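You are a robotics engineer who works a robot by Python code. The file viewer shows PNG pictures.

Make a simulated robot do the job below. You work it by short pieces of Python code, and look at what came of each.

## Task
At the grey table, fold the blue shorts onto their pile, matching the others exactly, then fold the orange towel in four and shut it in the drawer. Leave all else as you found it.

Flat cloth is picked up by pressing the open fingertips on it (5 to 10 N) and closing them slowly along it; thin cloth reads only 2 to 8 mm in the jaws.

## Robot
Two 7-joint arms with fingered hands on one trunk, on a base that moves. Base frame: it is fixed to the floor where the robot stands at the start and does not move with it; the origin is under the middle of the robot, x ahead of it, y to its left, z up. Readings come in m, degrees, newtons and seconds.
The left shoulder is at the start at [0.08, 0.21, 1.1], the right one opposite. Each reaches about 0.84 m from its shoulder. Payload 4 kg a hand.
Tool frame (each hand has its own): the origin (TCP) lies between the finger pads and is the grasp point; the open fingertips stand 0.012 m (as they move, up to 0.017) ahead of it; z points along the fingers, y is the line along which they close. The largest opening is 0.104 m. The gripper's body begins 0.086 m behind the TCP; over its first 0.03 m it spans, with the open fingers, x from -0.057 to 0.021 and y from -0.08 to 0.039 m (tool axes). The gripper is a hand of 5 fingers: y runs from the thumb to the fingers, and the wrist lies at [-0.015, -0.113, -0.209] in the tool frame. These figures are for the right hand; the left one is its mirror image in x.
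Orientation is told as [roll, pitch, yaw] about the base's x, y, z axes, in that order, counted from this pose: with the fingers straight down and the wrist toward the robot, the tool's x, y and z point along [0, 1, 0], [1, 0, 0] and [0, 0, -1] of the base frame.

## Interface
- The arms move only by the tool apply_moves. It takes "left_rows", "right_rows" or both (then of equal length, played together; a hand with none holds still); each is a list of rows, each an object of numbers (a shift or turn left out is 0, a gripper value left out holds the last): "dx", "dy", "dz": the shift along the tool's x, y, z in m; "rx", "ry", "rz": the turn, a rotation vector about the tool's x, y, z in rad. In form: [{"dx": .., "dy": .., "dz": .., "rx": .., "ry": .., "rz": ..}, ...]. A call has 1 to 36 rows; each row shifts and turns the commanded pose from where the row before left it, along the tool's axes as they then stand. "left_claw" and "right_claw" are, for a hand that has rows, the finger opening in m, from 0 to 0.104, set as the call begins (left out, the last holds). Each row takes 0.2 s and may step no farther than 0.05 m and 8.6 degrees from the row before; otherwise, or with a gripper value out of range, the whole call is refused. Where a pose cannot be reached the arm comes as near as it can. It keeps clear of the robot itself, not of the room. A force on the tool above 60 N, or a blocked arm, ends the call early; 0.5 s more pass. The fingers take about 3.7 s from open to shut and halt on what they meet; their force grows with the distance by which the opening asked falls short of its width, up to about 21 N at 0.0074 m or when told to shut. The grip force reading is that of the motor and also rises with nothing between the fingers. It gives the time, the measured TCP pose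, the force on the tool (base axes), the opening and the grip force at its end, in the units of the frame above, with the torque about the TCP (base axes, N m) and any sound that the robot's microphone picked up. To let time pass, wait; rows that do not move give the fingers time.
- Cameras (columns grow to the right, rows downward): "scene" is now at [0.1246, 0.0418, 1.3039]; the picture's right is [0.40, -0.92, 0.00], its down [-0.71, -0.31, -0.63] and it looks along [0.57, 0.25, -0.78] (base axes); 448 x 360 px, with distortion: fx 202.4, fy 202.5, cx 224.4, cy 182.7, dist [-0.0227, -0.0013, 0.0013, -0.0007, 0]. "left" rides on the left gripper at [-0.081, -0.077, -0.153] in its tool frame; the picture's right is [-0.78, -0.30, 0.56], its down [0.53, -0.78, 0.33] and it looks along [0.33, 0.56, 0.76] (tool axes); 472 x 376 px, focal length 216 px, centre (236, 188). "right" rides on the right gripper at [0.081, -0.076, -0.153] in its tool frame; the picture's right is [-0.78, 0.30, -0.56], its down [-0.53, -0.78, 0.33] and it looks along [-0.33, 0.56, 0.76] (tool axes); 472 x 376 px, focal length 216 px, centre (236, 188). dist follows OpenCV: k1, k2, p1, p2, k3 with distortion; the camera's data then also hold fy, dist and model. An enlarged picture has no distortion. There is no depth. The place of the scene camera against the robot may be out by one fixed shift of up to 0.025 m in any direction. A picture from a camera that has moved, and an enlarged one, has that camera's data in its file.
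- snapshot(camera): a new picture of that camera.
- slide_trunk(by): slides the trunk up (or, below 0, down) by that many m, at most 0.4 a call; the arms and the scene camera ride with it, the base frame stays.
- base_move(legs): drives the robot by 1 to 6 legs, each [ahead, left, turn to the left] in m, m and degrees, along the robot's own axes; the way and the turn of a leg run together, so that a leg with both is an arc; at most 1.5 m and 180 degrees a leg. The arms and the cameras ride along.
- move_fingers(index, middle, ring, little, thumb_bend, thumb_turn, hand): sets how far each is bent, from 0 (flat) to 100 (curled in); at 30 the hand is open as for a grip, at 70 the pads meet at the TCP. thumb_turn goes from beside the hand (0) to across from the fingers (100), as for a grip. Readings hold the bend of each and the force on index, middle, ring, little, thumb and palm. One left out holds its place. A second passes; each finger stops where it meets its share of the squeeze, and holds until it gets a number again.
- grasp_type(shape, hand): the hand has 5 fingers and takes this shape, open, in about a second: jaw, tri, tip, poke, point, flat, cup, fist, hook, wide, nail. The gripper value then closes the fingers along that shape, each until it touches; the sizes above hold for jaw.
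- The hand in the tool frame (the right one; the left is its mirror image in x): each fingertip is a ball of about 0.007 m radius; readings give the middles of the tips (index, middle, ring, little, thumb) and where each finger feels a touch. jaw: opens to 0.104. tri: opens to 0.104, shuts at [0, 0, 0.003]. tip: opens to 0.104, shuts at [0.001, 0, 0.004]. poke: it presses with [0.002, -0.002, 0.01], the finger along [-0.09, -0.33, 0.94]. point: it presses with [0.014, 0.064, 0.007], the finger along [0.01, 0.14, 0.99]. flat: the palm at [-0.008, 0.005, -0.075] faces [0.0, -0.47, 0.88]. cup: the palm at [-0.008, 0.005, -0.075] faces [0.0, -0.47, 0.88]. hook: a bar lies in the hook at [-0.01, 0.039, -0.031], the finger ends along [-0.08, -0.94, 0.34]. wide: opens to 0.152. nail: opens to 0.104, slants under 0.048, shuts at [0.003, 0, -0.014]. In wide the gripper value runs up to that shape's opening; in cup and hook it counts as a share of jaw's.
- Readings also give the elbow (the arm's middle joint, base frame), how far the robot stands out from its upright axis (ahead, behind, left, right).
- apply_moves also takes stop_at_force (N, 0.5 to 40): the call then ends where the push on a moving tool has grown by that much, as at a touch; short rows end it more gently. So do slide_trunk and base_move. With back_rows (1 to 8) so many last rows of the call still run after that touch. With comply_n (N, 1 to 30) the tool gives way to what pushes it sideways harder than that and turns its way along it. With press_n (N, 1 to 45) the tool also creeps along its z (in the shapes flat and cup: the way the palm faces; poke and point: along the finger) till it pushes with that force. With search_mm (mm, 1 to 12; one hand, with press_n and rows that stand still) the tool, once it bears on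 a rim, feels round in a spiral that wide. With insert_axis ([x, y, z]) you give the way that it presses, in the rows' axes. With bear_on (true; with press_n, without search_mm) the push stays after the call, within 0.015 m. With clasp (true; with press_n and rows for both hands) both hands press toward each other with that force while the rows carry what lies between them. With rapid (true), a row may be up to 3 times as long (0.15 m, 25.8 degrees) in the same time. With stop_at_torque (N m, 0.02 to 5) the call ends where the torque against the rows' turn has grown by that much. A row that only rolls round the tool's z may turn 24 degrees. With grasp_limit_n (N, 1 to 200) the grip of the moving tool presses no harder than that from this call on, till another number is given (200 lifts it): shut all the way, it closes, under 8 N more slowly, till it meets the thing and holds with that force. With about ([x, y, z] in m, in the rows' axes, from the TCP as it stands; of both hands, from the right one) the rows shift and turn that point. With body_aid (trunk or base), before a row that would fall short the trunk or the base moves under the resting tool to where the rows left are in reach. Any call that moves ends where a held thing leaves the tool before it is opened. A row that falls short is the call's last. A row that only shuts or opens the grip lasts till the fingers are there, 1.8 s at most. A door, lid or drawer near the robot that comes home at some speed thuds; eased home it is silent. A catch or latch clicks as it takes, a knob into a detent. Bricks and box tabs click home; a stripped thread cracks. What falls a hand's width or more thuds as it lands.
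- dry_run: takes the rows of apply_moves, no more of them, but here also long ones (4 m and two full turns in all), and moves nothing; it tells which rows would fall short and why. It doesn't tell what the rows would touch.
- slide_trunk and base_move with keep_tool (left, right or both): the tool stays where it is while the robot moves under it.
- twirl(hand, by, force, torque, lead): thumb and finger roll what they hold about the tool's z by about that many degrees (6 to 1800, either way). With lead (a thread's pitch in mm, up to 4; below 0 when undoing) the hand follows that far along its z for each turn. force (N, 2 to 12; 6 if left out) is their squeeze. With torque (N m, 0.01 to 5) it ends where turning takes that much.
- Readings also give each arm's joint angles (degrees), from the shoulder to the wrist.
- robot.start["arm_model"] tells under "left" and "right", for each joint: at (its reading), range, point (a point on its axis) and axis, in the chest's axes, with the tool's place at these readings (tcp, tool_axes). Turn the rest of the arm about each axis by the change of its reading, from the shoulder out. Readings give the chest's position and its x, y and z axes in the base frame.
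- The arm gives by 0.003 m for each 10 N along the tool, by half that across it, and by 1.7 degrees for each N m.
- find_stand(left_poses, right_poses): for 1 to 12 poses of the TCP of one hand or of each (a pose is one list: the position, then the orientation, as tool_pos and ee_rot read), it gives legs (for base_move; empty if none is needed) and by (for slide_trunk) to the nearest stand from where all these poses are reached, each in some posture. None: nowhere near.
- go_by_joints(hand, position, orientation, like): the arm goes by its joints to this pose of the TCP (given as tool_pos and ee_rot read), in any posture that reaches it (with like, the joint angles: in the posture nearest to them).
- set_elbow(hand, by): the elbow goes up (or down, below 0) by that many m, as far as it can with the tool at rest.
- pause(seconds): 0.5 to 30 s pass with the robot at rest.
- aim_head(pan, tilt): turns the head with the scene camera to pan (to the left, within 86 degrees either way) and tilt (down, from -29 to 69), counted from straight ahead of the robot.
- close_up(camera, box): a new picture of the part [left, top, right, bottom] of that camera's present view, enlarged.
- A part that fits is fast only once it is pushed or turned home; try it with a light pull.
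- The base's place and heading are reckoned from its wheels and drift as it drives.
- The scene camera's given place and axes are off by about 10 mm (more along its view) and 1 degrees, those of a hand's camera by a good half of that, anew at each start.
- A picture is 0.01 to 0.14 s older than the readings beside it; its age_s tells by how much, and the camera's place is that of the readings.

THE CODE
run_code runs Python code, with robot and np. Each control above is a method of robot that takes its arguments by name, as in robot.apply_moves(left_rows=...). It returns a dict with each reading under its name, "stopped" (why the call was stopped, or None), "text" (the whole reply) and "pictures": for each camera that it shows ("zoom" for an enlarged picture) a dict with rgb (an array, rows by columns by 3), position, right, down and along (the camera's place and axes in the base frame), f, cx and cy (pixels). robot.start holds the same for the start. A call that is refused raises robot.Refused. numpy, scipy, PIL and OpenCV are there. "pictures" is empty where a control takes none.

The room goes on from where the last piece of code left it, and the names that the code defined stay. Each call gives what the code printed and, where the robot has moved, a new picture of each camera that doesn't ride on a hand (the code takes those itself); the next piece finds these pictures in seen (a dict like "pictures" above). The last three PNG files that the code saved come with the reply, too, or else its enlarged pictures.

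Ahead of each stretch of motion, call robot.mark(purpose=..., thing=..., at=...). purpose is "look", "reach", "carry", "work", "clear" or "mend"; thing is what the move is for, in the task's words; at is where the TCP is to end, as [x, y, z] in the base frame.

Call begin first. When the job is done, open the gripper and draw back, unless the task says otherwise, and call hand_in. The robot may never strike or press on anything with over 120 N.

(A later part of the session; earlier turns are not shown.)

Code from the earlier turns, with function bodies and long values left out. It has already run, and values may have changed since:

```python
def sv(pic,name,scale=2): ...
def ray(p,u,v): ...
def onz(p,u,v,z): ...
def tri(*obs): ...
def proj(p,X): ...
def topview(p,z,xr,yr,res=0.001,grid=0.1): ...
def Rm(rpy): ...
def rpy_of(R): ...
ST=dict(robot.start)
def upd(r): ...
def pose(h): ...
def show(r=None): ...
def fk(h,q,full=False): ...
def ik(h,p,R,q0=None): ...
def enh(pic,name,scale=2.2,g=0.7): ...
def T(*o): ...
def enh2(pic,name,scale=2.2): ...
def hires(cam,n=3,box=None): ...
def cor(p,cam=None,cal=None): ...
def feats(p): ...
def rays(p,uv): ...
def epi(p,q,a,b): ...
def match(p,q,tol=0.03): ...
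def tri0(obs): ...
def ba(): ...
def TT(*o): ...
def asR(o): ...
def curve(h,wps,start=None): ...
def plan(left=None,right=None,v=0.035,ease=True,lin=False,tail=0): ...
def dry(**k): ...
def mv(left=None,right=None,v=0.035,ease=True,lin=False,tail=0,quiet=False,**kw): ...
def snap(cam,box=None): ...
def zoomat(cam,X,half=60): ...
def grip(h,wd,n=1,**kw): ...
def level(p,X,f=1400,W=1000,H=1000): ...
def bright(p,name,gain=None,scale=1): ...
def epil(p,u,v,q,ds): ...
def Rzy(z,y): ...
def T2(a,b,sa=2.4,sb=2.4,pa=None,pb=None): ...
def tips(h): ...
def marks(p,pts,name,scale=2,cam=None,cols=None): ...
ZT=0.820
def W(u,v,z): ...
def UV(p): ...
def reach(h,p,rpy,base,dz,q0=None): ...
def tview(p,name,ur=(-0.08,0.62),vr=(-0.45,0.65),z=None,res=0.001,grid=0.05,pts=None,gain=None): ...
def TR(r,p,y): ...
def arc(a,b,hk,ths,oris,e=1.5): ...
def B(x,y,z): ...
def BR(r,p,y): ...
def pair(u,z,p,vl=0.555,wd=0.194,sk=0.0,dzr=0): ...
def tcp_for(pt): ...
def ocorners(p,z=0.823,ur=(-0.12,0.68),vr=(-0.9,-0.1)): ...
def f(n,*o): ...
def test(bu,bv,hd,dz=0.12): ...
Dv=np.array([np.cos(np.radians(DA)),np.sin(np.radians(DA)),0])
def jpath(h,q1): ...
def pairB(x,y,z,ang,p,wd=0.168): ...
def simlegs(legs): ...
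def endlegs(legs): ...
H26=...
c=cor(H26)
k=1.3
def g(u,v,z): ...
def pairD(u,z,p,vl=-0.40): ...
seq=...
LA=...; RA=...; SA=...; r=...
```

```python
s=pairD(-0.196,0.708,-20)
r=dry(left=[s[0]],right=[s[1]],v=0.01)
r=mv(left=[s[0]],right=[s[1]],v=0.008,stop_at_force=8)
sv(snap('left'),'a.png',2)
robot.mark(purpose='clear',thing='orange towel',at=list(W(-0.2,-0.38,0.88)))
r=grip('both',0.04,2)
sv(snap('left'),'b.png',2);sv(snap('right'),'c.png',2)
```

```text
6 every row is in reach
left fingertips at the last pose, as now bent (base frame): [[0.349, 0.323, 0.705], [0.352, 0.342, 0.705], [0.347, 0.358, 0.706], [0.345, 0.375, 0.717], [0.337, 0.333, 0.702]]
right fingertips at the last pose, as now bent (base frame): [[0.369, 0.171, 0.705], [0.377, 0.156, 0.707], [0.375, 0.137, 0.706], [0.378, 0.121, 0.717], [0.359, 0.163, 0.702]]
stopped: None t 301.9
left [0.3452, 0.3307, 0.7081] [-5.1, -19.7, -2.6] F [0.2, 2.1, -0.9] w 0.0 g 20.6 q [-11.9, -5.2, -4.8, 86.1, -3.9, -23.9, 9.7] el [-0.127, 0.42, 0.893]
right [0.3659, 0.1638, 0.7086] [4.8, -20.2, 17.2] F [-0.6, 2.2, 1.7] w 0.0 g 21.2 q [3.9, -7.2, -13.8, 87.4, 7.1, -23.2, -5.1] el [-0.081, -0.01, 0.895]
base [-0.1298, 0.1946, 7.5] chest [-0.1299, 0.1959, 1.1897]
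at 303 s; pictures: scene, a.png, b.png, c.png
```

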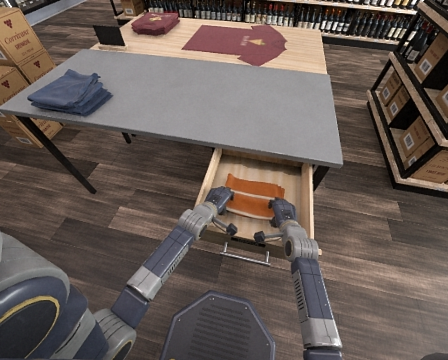

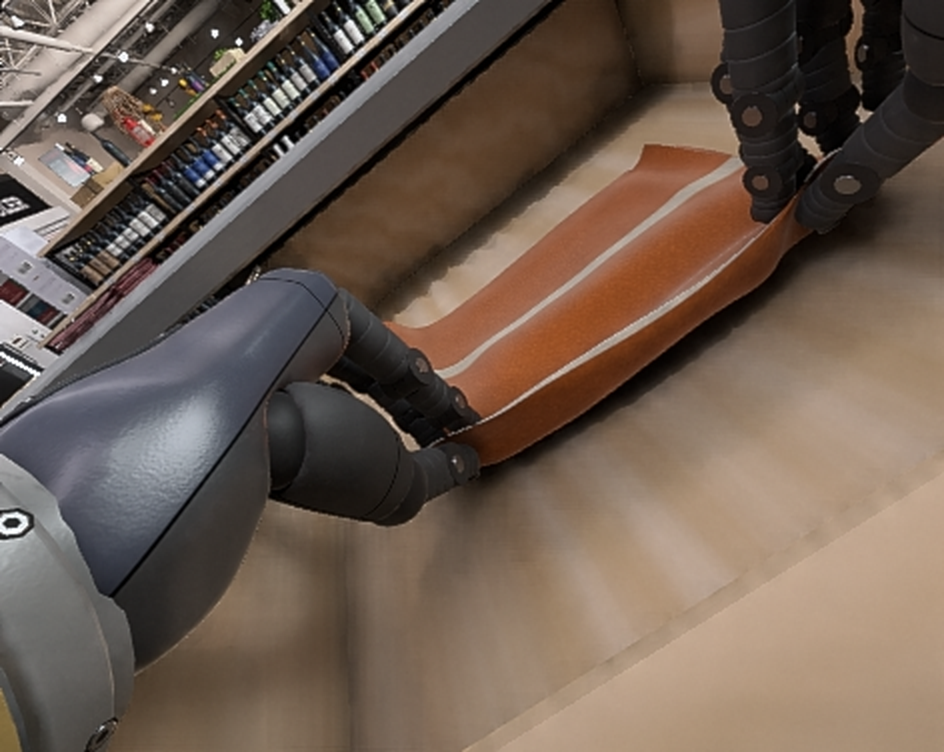

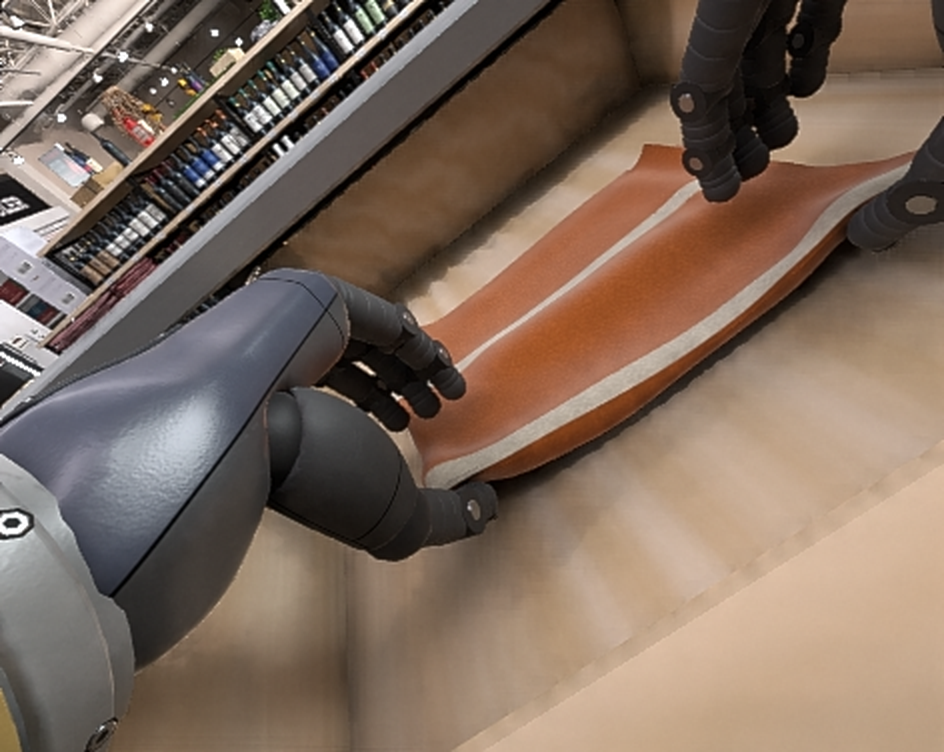

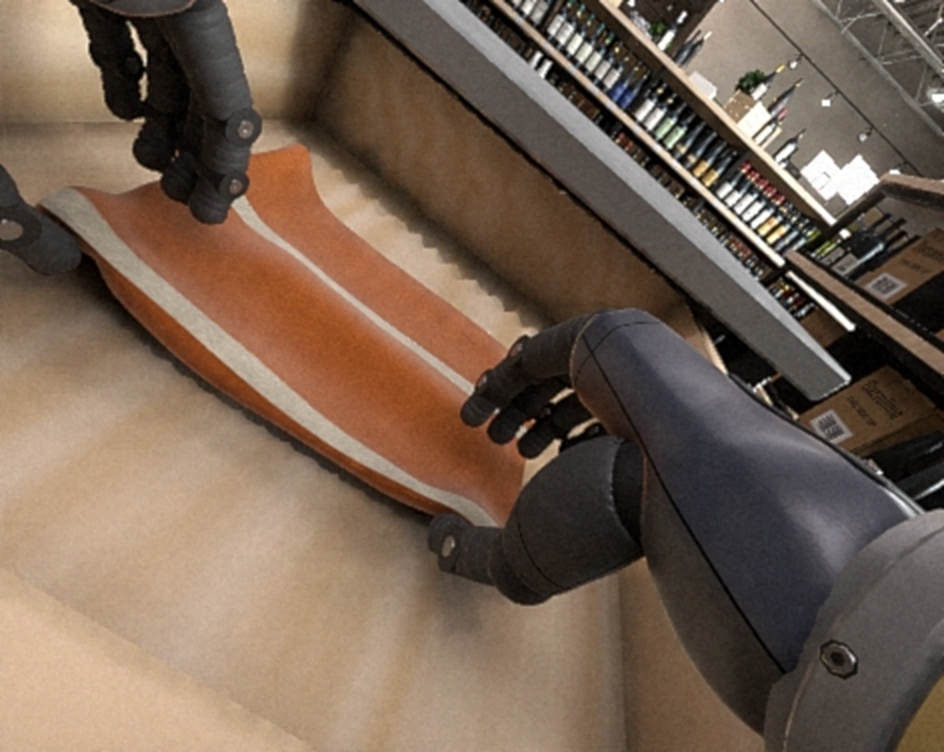

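```python
s1=pairD(-0.212,0.722,-14);s2=pairD(-0.215,0.83,-18)
wl=[s1[0],s2[0],(W(-0.22,-0.31,0.90),TR(0,-15,-20))];wr=[s1[1],s2[1],(W(-0.22,-0.66,0.90),TR(0,-15,22))]
r=dry(left=wl,right=wr,v=0.03)
r=mv(left=wl,right=wr,v=0.03,tail=2)
H27=hires('scene',2,[190,140,320,260]);tview(H27,'top.png',ur=(-0.34,0.12),vr=(-0.72,-0.27),z=0.695,gain=1.2,res=0.0005)
LD=hires('left',2,[230,60,472,376]);RD_=hires('right',2,[0,60,250,376])
Va=level(LD,W(-0.13,-0.49,0.70),f=1000,W=1000,H=800);Vb=level(RD_,W(-0.13,-0.49,0.70),f=1000,W=1000,H=800);sv(Va,'a.png',1);sv(Vb,'b.png',1)
```

```text
11 every row is in reach
left fingertips at the last pose, as now bent (base frame): [[0.339, 0.409, 0.903], [0.343, 0.425, 0.903], [0.347, 0.441, 0.907], [0.35, 0.456, 0.919], [0.289, 0.428, 0.89]]
right fingertips at the last pose, as now bent (base frame): [[0.369, 0.091, 0.904], [0.376, 0.075, 0.903], [0.383, 0.06, 0.906], [0.389, 0.047, 0.919], [0.323, 0.061, 0.89]]
stopped: None t 306.1
left [0.3144, 0.4219, 0.9003] [0.0, -15.5, -14.8] F [0.7, 0.3, -1.1] w 0.0394 g 0.1 q [0.2, 5.2, 7.7, 118.6, 23.8, -76.7, -25.9] el [-0.072, 0.413, 0.889]
right [0.3464, 0.0724, 0.9003] [0.2, -15.1, 27.2] F [-2.1, 0.8, 0.2] w 0.0413 g 0.2 q [14.0, 2.5, -2.7, 121.4, 24.7, -77.2, -25.7] el [-0.032, -0.0019, 0.889]
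base [-0.1298, 0.1946, 7.5] chest [-0.1297, 0.1959, 1.1897]
at 306 s; pictures: scene, top.png, a.png, b.png
```

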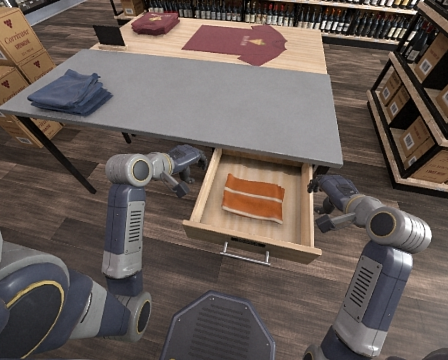

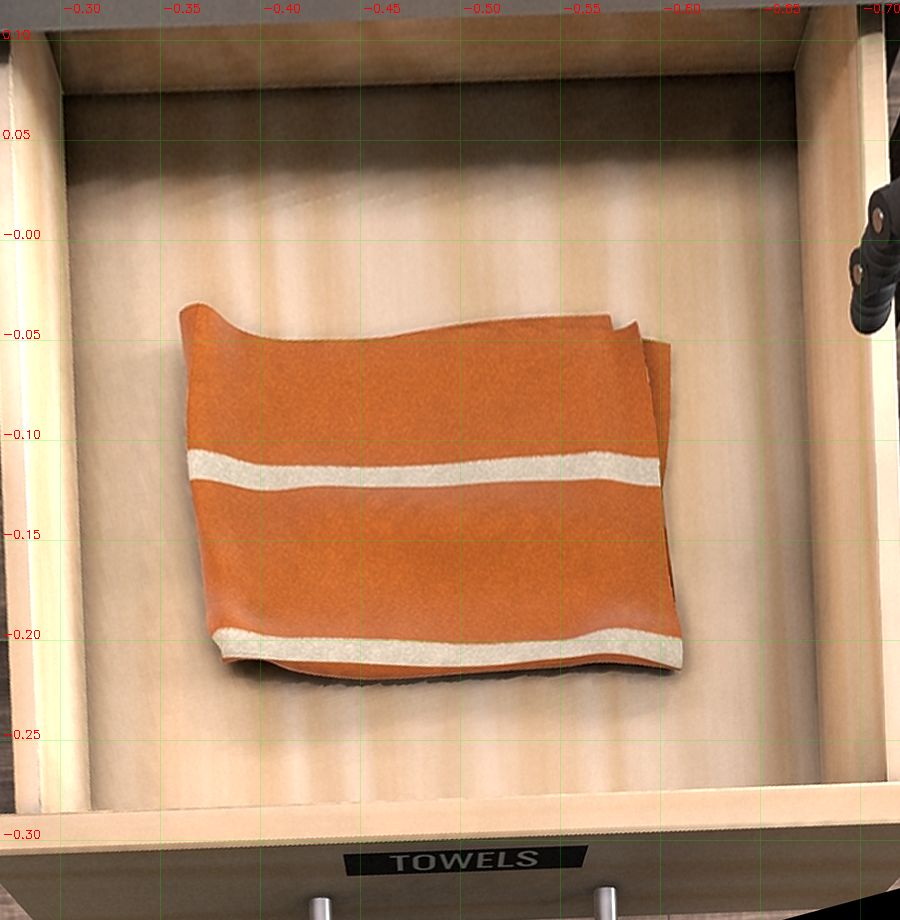

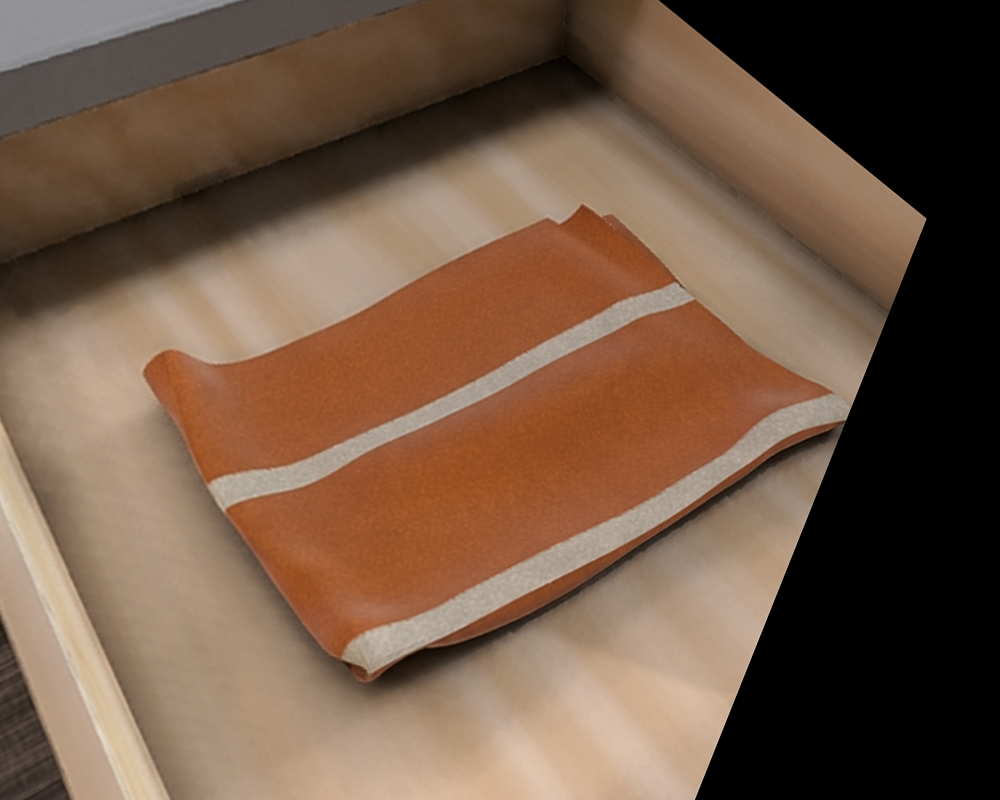

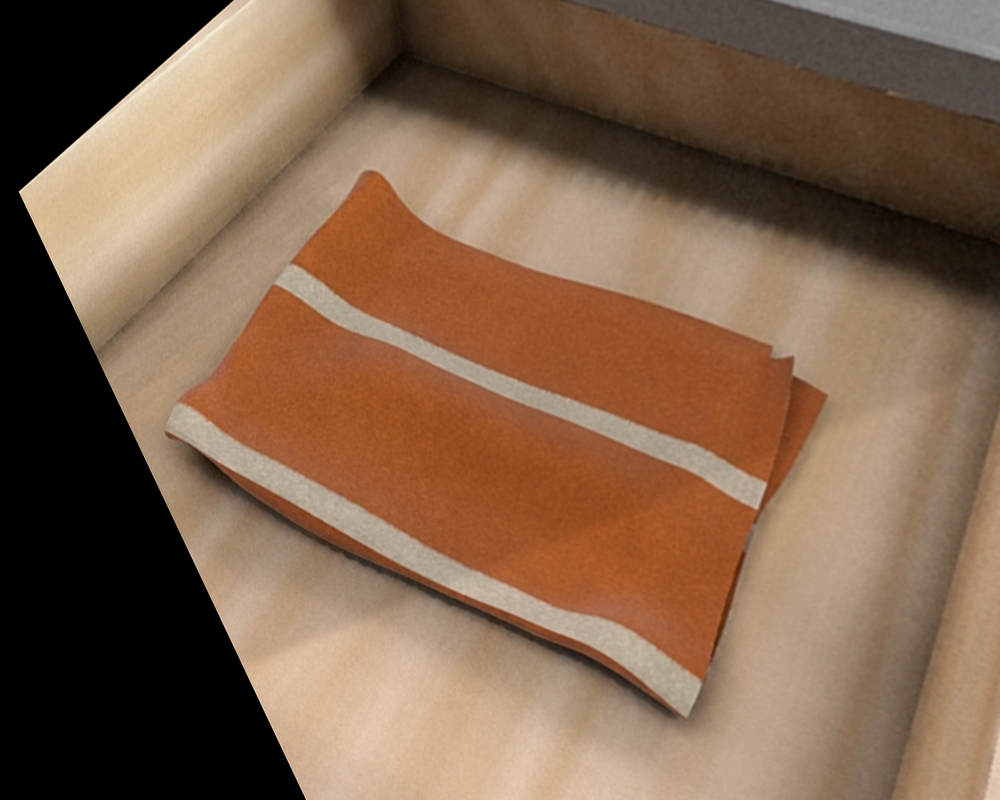

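```python
import inspect
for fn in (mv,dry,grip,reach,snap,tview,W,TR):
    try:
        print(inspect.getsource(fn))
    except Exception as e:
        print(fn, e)
print(pose('left'),pose('right'))
print(Dv)
print(ST.keys())
p=snap('scene'); sv(p,'s0',2)
```

```text
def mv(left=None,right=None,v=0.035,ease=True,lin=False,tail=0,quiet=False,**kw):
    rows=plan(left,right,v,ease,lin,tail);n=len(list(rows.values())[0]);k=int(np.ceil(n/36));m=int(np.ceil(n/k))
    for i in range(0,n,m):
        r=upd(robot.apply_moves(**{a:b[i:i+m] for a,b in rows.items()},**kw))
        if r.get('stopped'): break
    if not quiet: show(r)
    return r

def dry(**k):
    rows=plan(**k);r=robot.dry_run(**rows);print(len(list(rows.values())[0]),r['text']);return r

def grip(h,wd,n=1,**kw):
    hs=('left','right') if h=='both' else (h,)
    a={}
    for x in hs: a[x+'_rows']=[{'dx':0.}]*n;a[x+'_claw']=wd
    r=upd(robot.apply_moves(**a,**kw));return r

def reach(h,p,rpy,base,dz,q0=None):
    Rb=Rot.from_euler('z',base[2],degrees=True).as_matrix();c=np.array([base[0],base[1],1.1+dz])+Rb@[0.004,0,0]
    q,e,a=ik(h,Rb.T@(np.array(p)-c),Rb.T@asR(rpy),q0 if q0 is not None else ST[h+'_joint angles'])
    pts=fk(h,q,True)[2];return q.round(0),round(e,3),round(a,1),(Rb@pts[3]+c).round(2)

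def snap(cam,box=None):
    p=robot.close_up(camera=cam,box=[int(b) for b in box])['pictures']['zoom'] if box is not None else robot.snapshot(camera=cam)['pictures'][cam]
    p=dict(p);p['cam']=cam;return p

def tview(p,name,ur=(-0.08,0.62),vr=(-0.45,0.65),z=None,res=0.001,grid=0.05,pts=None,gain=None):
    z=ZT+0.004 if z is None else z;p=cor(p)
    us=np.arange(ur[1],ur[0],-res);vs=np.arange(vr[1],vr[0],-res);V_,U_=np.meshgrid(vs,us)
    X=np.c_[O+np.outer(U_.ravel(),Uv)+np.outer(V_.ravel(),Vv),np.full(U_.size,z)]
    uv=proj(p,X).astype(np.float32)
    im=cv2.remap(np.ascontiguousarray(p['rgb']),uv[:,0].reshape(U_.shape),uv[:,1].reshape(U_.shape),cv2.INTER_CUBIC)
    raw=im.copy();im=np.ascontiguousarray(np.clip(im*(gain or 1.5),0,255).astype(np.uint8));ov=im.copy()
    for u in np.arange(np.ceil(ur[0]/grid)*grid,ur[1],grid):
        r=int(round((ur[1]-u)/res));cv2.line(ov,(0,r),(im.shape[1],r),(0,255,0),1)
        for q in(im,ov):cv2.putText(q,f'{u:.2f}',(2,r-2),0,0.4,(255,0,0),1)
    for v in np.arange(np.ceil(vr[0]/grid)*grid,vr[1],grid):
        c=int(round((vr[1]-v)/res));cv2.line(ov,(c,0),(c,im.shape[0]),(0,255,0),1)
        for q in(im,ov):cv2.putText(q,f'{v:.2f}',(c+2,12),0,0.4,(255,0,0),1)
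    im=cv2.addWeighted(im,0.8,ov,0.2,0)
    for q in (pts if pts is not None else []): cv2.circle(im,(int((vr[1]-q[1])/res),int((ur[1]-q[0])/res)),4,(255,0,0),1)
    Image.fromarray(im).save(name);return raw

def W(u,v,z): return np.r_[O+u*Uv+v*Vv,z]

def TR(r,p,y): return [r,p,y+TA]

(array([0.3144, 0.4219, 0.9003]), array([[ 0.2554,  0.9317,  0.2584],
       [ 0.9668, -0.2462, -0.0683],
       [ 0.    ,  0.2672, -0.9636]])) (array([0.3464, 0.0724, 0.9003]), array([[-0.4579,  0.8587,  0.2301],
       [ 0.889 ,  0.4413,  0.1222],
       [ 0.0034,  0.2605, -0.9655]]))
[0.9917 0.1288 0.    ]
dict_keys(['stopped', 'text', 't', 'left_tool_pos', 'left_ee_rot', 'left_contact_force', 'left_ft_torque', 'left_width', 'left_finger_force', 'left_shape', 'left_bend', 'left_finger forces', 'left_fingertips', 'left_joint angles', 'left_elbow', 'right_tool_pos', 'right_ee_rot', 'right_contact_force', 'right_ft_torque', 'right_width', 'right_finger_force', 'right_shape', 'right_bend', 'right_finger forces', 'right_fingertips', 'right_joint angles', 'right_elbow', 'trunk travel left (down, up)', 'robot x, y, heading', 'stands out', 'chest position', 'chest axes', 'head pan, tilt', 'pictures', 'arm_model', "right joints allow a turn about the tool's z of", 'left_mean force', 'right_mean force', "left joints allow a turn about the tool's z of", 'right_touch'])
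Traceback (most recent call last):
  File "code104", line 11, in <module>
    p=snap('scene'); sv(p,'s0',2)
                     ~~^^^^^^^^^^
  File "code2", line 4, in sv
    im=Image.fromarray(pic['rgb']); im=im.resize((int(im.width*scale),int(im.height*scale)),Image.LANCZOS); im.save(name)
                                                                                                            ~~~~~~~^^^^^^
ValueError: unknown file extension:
at 306 s; pictures: none, as the robot has not moved
```

```python
p=snap('scene'); sv(p,'s0.png',2)
print(ST['robot x, y, heading'],ST['stands out'],ST['chest position'],ST['trunk travel left (down, up)'])
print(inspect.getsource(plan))
for h in('left','right'): print(h,UV(pose(h)[0]),ST[h+'_joint angles'],ST[h+'_elbow'])
bar=W(-0.3745,-0.5025,0.717);print(bar)
base=ST['robot x, y, heading']
dz=ST['chest position'][2]-1.1
for V in(-0.50,-0.55,-0.62,-0.66):
  for pit in(0,-15,-30,-45,-60):
    for yaw in (0,20,40):
      try:
        a=reach('right',W(-0.375,V,0.725),TR(0,pit,yaw),base,dz)
        b=reach('right',W(-0.025,V,0.725),TR(0,pit,yaw),base,dz)
        print(V,pit,yaw,a,b[1:3])
      except Exception as e: print(e)
```

```text
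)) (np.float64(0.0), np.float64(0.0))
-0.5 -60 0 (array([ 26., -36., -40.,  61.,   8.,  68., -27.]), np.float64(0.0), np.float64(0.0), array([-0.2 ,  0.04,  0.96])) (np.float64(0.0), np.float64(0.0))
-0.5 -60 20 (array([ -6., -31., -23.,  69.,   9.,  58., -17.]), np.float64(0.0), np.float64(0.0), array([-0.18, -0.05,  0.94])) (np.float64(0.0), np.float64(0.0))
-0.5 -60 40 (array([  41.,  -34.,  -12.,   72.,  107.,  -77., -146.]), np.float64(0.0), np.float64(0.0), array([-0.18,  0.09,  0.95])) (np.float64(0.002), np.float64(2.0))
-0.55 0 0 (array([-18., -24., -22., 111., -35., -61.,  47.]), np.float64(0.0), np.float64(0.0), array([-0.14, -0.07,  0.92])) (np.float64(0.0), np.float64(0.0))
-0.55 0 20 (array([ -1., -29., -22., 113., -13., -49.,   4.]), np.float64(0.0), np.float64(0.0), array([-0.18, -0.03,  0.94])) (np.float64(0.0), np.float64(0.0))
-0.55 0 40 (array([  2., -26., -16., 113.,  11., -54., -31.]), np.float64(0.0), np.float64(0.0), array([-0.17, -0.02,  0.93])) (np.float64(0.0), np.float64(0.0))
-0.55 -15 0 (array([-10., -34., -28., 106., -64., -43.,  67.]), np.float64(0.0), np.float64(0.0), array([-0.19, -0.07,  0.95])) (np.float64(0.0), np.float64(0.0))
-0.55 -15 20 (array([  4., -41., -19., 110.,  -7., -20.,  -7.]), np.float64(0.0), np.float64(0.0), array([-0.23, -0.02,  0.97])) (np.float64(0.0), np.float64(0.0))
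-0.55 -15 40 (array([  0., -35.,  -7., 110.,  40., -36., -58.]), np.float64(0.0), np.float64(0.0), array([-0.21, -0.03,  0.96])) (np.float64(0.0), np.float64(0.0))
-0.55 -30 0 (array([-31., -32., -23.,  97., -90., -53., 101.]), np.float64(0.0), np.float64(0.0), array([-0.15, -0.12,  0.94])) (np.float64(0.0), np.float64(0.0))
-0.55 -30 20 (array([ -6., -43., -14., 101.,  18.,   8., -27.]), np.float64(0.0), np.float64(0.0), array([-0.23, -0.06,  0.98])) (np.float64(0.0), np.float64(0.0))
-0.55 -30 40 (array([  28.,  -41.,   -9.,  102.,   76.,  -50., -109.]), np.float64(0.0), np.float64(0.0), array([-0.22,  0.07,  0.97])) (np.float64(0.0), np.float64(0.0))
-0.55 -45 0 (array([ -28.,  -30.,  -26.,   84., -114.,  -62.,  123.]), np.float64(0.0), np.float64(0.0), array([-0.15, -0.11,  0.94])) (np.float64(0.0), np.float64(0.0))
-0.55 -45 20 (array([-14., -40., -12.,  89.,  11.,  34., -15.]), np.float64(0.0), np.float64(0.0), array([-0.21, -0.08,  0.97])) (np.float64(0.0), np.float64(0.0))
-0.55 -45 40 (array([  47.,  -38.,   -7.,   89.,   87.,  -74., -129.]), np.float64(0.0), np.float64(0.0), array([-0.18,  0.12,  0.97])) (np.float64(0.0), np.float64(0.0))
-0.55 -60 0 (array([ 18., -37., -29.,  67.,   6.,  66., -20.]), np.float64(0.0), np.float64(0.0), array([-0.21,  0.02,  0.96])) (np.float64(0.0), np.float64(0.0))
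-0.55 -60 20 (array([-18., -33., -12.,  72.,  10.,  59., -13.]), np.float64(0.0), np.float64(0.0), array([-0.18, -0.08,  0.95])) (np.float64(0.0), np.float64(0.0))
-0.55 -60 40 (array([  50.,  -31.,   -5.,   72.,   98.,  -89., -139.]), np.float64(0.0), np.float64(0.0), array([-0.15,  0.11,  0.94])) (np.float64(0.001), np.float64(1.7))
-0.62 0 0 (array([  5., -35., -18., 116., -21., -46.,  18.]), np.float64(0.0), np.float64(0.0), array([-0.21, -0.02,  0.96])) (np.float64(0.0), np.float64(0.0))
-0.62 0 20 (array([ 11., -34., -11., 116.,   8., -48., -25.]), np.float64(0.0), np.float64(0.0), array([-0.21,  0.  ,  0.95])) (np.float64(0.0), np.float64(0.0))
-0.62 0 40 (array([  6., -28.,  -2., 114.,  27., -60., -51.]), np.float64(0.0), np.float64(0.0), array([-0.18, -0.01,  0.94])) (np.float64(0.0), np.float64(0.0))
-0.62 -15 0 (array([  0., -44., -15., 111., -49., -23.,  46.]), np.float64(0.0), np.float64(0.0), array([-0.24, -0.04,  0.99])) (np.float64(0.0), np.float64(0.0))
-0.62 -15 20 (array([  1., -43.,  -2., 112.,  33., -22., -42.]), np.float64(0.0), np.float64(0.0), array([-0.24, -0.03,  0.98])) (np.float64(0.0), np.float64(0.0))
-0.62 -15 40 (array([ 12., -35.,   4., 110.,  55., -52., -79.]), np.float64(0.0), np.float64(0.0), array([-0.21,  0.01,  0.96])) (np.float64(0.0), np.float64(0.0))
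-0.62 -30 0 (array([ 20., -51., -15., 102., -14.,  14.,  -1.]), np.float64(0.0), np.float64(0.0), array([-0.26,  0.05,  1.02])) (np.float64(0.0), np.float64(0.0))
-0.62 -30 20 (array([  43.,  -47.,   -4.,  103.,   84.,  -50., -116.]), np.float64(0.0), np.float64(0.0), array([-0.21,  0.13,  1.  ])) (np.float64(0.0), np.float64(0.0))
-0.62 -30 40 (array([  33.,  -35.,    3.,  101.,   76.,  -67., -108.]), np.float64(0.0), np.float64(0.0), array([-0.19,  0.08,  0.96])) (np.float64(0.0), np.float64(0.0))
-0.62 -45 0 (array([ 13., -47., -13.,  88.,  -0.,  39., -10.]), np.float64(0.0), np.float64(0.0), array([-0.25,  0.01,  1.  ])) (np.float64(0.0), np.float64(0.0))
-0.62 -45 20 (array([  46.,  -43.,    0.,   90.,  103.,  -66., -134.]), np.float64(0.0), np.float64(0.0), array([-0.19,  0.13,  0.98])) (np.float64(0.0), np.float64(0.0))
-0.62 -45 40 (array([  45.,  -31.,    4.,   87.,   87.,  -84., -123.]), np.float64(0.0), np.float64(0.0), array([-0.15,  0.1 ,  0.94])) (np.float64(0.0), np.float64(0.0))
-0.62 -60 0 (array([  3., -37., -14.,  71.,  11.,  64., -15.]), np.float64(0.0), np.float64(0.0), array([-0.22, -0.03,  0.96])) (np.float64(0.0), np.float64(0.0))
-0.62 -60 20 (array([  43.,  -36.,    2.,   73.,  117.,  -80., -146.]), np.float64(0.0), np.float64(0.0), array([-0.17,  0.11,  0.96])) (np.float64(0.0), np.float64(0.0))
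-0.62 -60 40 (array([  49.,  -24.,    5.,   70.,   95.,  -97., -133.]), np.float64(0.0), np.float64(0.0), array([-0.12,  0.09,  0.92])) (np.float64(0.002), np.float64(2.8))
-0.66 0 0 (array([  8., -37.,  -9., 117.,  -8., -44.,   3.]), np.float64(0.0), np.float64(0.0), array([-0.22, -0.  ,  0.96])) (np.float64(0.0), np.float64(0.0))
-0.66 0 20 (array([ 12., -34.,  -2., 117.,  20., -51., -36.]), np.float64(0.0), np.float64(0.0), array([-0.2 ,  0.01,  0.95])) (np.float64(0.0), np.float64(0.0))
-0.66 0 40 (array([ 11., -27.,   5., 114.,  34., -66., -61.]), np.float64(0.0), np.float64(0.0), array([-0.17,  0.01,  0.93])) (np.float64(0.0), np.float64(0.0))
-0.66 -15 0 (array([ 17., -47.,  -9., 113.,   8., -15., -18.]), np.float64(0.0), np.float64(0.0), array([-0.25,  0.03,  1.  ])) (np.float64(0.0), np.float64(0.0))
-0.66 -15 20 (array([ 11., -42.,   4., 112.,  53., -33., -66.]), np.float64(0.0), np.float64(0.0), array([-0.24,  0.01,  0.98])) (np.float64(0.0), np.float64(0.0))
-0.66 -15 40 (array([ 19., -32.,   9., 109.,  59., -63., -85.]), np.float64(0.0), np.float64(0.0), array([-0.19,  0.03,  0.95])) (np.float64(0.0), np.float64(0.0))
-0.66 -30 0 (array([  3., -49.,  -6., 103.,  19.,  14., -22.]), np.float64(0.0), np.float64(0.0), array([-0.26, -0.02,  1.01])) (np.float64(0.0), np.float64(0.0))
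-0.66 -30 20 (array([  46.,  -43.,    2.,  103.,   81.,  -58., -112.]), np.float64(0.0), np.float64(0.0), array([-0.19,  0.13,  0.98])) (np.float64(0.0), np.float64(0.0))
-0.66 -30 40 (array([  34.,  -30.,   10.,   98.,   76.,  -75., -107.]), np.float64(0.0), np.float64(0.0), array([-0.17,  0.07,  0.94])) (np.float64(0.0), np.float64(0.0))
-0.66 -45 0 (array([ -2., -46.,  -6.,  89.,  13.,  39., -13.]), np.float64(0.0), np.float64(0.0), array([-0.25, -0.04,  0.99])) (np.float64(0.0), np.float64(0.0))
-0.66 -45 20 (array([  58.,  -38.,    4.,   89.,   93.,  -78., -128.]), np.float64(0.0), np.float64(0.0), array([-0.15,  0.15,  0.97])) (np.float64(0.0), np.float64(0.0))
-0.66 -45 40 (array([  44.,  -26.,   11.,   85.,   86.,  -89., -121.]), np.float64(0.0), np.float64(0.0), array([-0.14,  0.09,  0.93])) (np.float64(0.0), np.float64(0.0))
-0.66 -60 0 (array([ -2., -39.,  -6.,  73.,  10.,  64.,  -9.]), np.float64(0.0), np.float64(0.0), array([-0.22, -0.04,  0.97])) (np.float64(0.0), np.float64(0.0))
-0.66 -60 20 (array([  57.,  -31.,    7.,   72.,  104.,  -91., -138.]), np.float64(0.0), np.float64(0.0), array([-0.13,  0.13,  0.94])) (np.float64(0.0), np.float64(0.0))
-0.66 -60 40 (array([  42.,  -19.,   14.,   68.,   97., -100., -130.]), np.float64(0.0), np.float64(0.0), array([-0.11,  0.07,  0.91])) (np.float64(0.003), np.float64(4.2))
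at 306 s; pictures: s0.png
```

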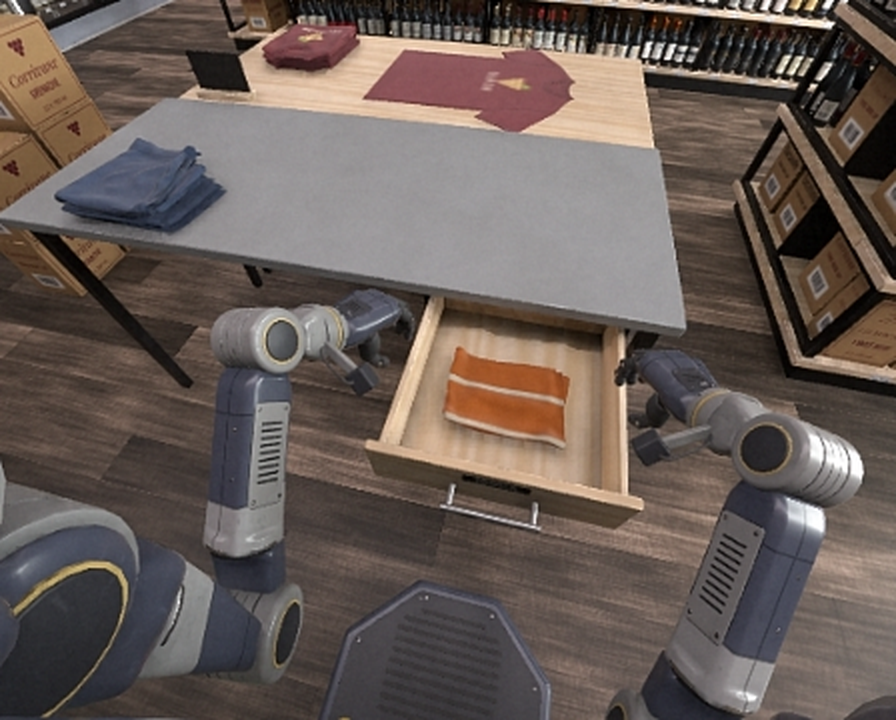

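```python
print(ST['robot x, y, heading'],ST['stands out'],ST['chest position'],ST['trunk travel left (down, up)'])
for name,V,pit,yaw in (('bar',-0.535,-35,3),('bar',-0.535,-25,3),('bar',-0.535,-45,3),('panel',-0.64,-40,10),('panel',-0.64,-30,10)):
    g=W(-0.373,V,0.716) if name=='bar' else W(-0.365,V,0.735)
    Rg=asR(TR(0,pit,yaw))
    pre=g-0.055*Rg[:,2]
    wps=[(W(-0.37,(V-0.66)/2,0.865),TR(0,-20,14)),(pre,Rg),(g,Rg),(g+0.35*Dv,TR(0,-45,yaw))]
    print(name,V,pit,yaw);dry(right=wps,v=0.04)
```

```text
[-0.1298, 0.1946, 7.5] [0.53, 0.27, 0.29, 0.31] [-0.1297, 0.1959, 1.1897] [-0.565, 0.275]
bar -0.535 -35 3
20 every row is in reach
right fingertips at the last pose, as now bent (base frame): [[0.552, 0.237, 0.733], [0.554, 0.22, 0.732], [0.554, 0.203, 0.734], [0.549, 0.188, 0.746], [0.513, 0.225, 0.694]]
bar -0.535 -25 3
21 every row is in reach
right fingertips at the last pose, as now bent (base frame): [[0.553, 0.237, 0.733], [0.554, 0.22, 0.732], [0.554, 0.203, 0.734], [0.549, 0.188, 0.746], [0.514, 0.225, 0.694]]
bar -0.535 -45 3
20 every row is in reach
right fingertips at the last pose, as now bent (base frame): [[0.553, 0.237, 0.732], [0.554, 0.22, 0.732], [0.555, 0.203, 0.734], [0.55, 0.188, 0.745], [0.514, 0.225, 0.694]]
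panel -0.64 -40 10
19 every row is in reach
right fingertips at the last pose, as now bent (base frame): [[0.569, 0.135, 0.752], [0.572, 0.119, 0.751], [0.575, 0.102, 0.753], [0.571, 0.087, 0.765], [0.531, 0.119, 0.713]]
panel -0.64 -30 10
19 every row is in reach
right fingertips at the last pose, as now bent (base frame): [[0.568, 0.136, 0.752], [0.572, 0.119, 0.751], [0.574, 0.102, 0.753], [0.571, 0.087, 0.764], [0.531, 0.119, 0.713]]
at 306 s; pictures: scene
```

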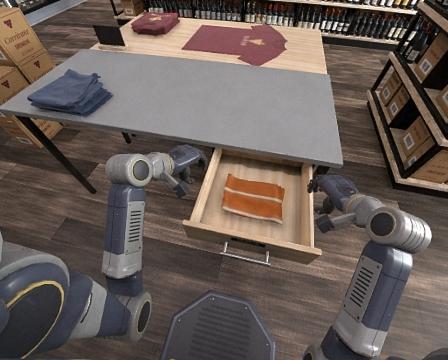

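```python
g=W(-0.3745,-0.503,0.716);Rg=asR(TR(0,-40,3))
pre=g-0.05*Rg[:,2]
wps=[(W(-0.375,-0.585,0.862),TR(0,-24,13)),(pre+[0,0,0.0],Rg)]
r=dry(right=wps+[(g,Rg),(g+0.35*Dv,TR(0,-45,3))],v=0.04)
if 'every row' in r['text']:
    robot.mark(purpose='reach',thing='drawer handle',at=[float(x) for x in g])
    mv(right=wps,v=0.035,right_claw=0.036)
    pr=snap('right');sv(pr,'r.png',2)
    ps=snap('scene',box=(150,170,350,330));sv(ps,'z.png',1.5)
    for nm,pp in(('right',pr),('scene',ps)):
        print(nm,proj(cor(pp),np.array([W(-0.379,-0.422,0.717),W(-0.370,-0.583,0.717),g])))
```

```text
20 every row is in reach
right fingertips at the last pose, as now bent (base frame): [[0.549, 0.269, 0.733], [0.55, 0.252, 0.732], [0.551, 0.235, 0.734], [0.545, 0.22, 0.746], [0.51, 0.257, 0.694]]
stopped: None t 310.9
left [0.314, 0.4217, 0.9003] [-0.1, -15.4, -15.3] F [0.1, 1.7, -1.9] w 0.0394 g 0.1 q [0.3, 5.3, 7.8, 118.3, 24.2, -76.9, -26.4] el [-0.072, 0.413, 0.89]
right [0.1477, 0.2112, 0.754] [-0.2, -40.1, 8.0] F [-0.8, 0.7, 0.4] w 0.0365 g 0.1 q [-10.8, -37.2, -38.5, 91.5, -119.0, -53.0, 114.0] el [-0.205, -0.075, 0.961]
base [-0.1298, 0.1946, 7.5] chest [-0.1306, 0.1963, 1.1903]
right [[138.3255 206.4816]
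 [266.8607 275.9645]
 [210.5195 246.5119]]
scene [[155.9676 183.9577]
 [265.8048 207.6178]
 [210.3267 195.8913]]
at 311 s; pictures: scene, r.png, z.png
```

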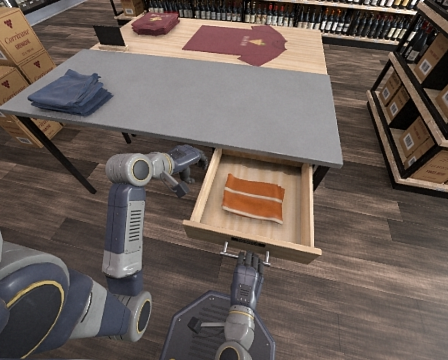

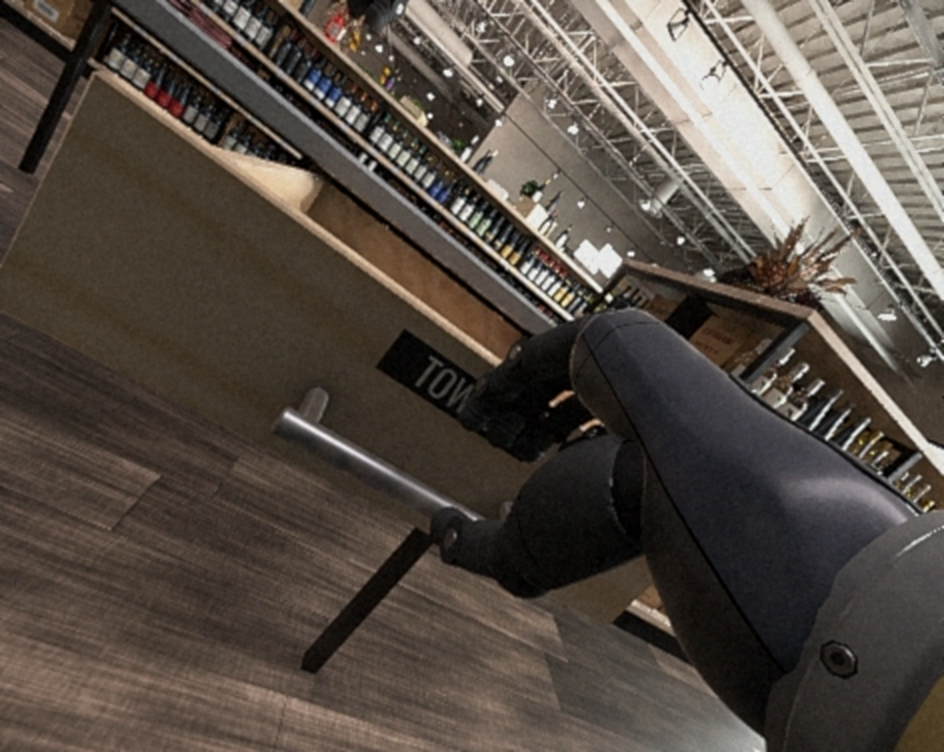

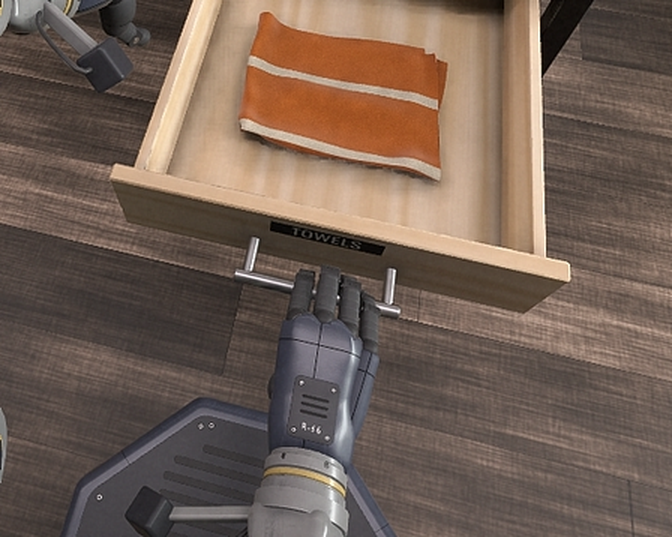

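```python
g=W(-0.3745,-0.503,0.7135)
robot.mark(purpose='reach',thing='drawer handle',at=[float(x) for x in g])
r=mv(right=[(g,Rg)],v=0.02,stop_at_force=10)
if not r['stopped']:
    r=grip('right',0.0,1,grasp_limit_n=12);show(r)
    print(r['right_finger forces'])
    if r['right_width']>0.004:
        p0,R0=pose('right');pe=p0+0.315*Dv
        robot.mark(purpose='work',thing='drawer',at=[float(x) for x in p0+0.351*Dv])
        r=mv(right=[(pe,R0)],v=0.022,comply_n=6)
pr=snap('right');sv(pr,'r.png',2)
ps=snap('scene',box=(150,100,350,260));sv(ps,'z.png',1.5)
print(UV(pose('right')[0]))
```

```text
stopped: None t 313.5
left [0.3141, 0.4217, 0.9002] [-0.1, -15.4, -15.3] F [0.2, 1.5, -2.2] w 0.0394 g 0.2 q [0.3, 5.3, 7.8, 118.3, 24.2, -76.9, -26.4] el [-0.071, 0.413, 0.89]
right [0.1784, 0.2151, 0.7132] [-0.2, -39.9, 8.5] F [-1.7, 0.3, -0.5] w 0.0365 g 0.0 q [-10.6, -29.5, -36.3, 82.5, -117.4, -51.5, 118.6] el [-0.174, -0.064, 0.937]
base [-0.1298, 0.1946, 7.5] chest [-0.1305, 0.1962, 1.1902]
stopped: None t 315.8
left [0.3144, 0.4217, 0.9001] [-0.1, -15.4, -15.3] F [0.2, 1.7, -2.0] w 0.0394 g 0.1 q [0.3, 5.4, 7.8, 118.3, 24.2, -76.9, -26.4] el [-0.071, 0.413, 0.89]
right [0.1791, 0.2152, 0.7124] [-0.4, -39.8, 8.8] F [0.5, 0.5, -0.6] w 0.0053 g 12.0 q [-10.6, -29.4, -36.2, 82.4, -117.4, -51.3, 118.4] el [-0.174, -0.064, 0.937]
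base [-0.1298, 0.1946, 7.5] chest [-0.1301, 0.1962, 1.1902]
[4.8, 3.7, 1.8, 1.5, 11.0, 0.0]
stopped: None t 319.7
left [0.3146, 0.4222, 0.8999] [-0.1, -15.4, -15.2] F [0.8, 2.0, -2.0] w 0.0394 g 0.1 q [0.3, 5.2, 7.8, 118.4, 24.2, -76.9, -26.4] el [-0.072, 0.413, 0.89]
right [0.4898, 0.257, 0.7124] [-0.6, -39.2, 8.5] F [-4.3, 3.0, 0.4] w 0.0036 g 11.8 q [-7.8, 21.7, -35.9, 48.0, -86.1, -35.2, 111.1] el [0.071, 0.012, 0.906]
base [-0.1298, 0.1946, 7.5] chest [-0.1291, 0.1969, 1.1902]
[-0.0608 -0.4895  0.7124]
at 320 s; pictures: scene, r.png, z.png
```

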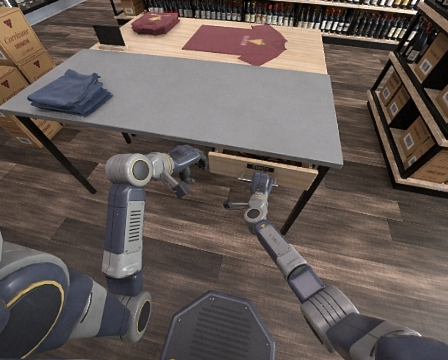

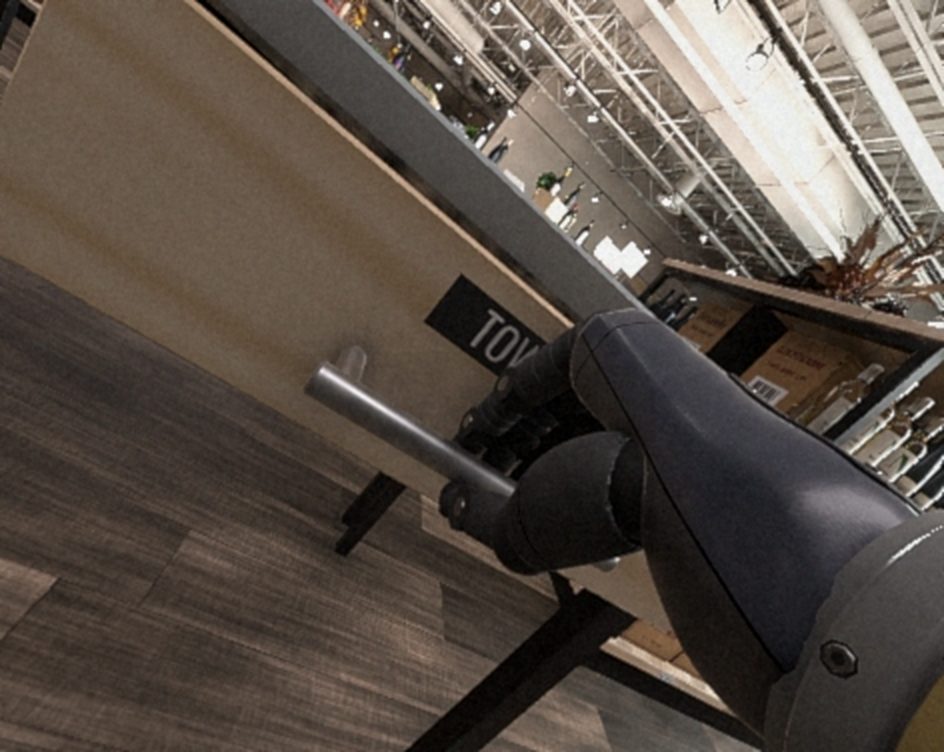

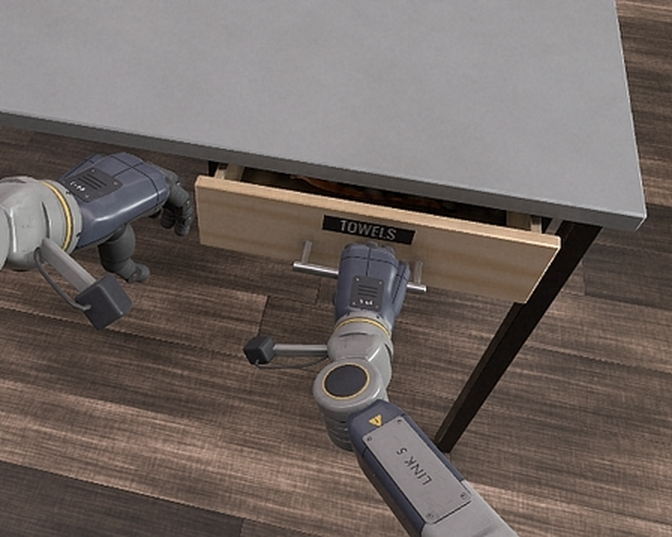

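```python
p0,R0=pose('right')
robot.mark(purpose='work',thing='drawer',at=[float(x) for x in p0+0.04*Dv])
r=mv(right=[(p0+0.052*Dv,R0)],v=0.004,ease=False,stop_at_force=8)
print(r['text'][:600])
print(UV(pose('right')[0]), (pose('right')[0]-p0)@Dv)
pr=snap('right');sv(pr,'r.png',2)
ps=snap('scene',box=(190,120,350,230));sv(ps,'z.png',2)
```

```text
stopped: stopped in row 13 (right hand): the force on the tool changed by as much as was asked; the commanded pose now lies on the row's line, as far along as the tool got t 323.1
left [0.3148, 0.4218, 0.8999] [-0.1, -15.4, -15.3] F [0.7, 2.2, -1.9] w 0.0394 g 0.1 q [0.3, 5.2, 7.8, 118.5, 24.3, -76.9, -26.4] el [-0.072, 0.413, 0.89]
right [0.5351, 0.2609, 0.706] [-1.2, -38.6, 8.8] F [-3.6, 1.4, 0.4] w 0.0046 g 11.8 q [-11.1, 31.8, -36.9, 33.3, -87.0, -33.7, 119.6] el [0.116, 0.033, 0.927]
base [-0.1297, 0.1946, 7.5] chest [-0.1287, 0.1965, 1.1902]
t: 323.1
left_tool_pos: [0.3148, 0.4218, 0.8999]
left_ee_rot: [-0.1, -15.4, -15.3]
left_contact_force: [0.7, 2.2, -1.9]
left_ft_torque: [-0.4, 0.09, -0.21]
left_width: 0.0394
left_finger_force: 0.1
left_shape: jaw
left_bend: [54.0, 55.0, 55.0, 55.0, 55.0, 100.0]
left_finger forces: [0.0, 0.1, 0.0, 0.0, 0.1, 0.1]
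left_fingertips: [[-0.0063, 0.0272, 0.0033], [0.0113, 0.0267, 0.0042], [0.0278, 0.0263, -0.0002], [0.0424, 0.031, -0.0122], [0.0003, -0.0279, 0.0033]]
left_joint angles: [0.3, 5.2, 7.8, 118.5, 24.3, -76.9, -26.4]
left_elbow: [-0.072, 0.413, 0.89]
right_tool_pos: [0.5351, 0.2609, 0.706]
[-0.0153 -0.4897  0.706 ] 0.0454250064826065
at 323 s; pictures: scene, r.png, z.png
```

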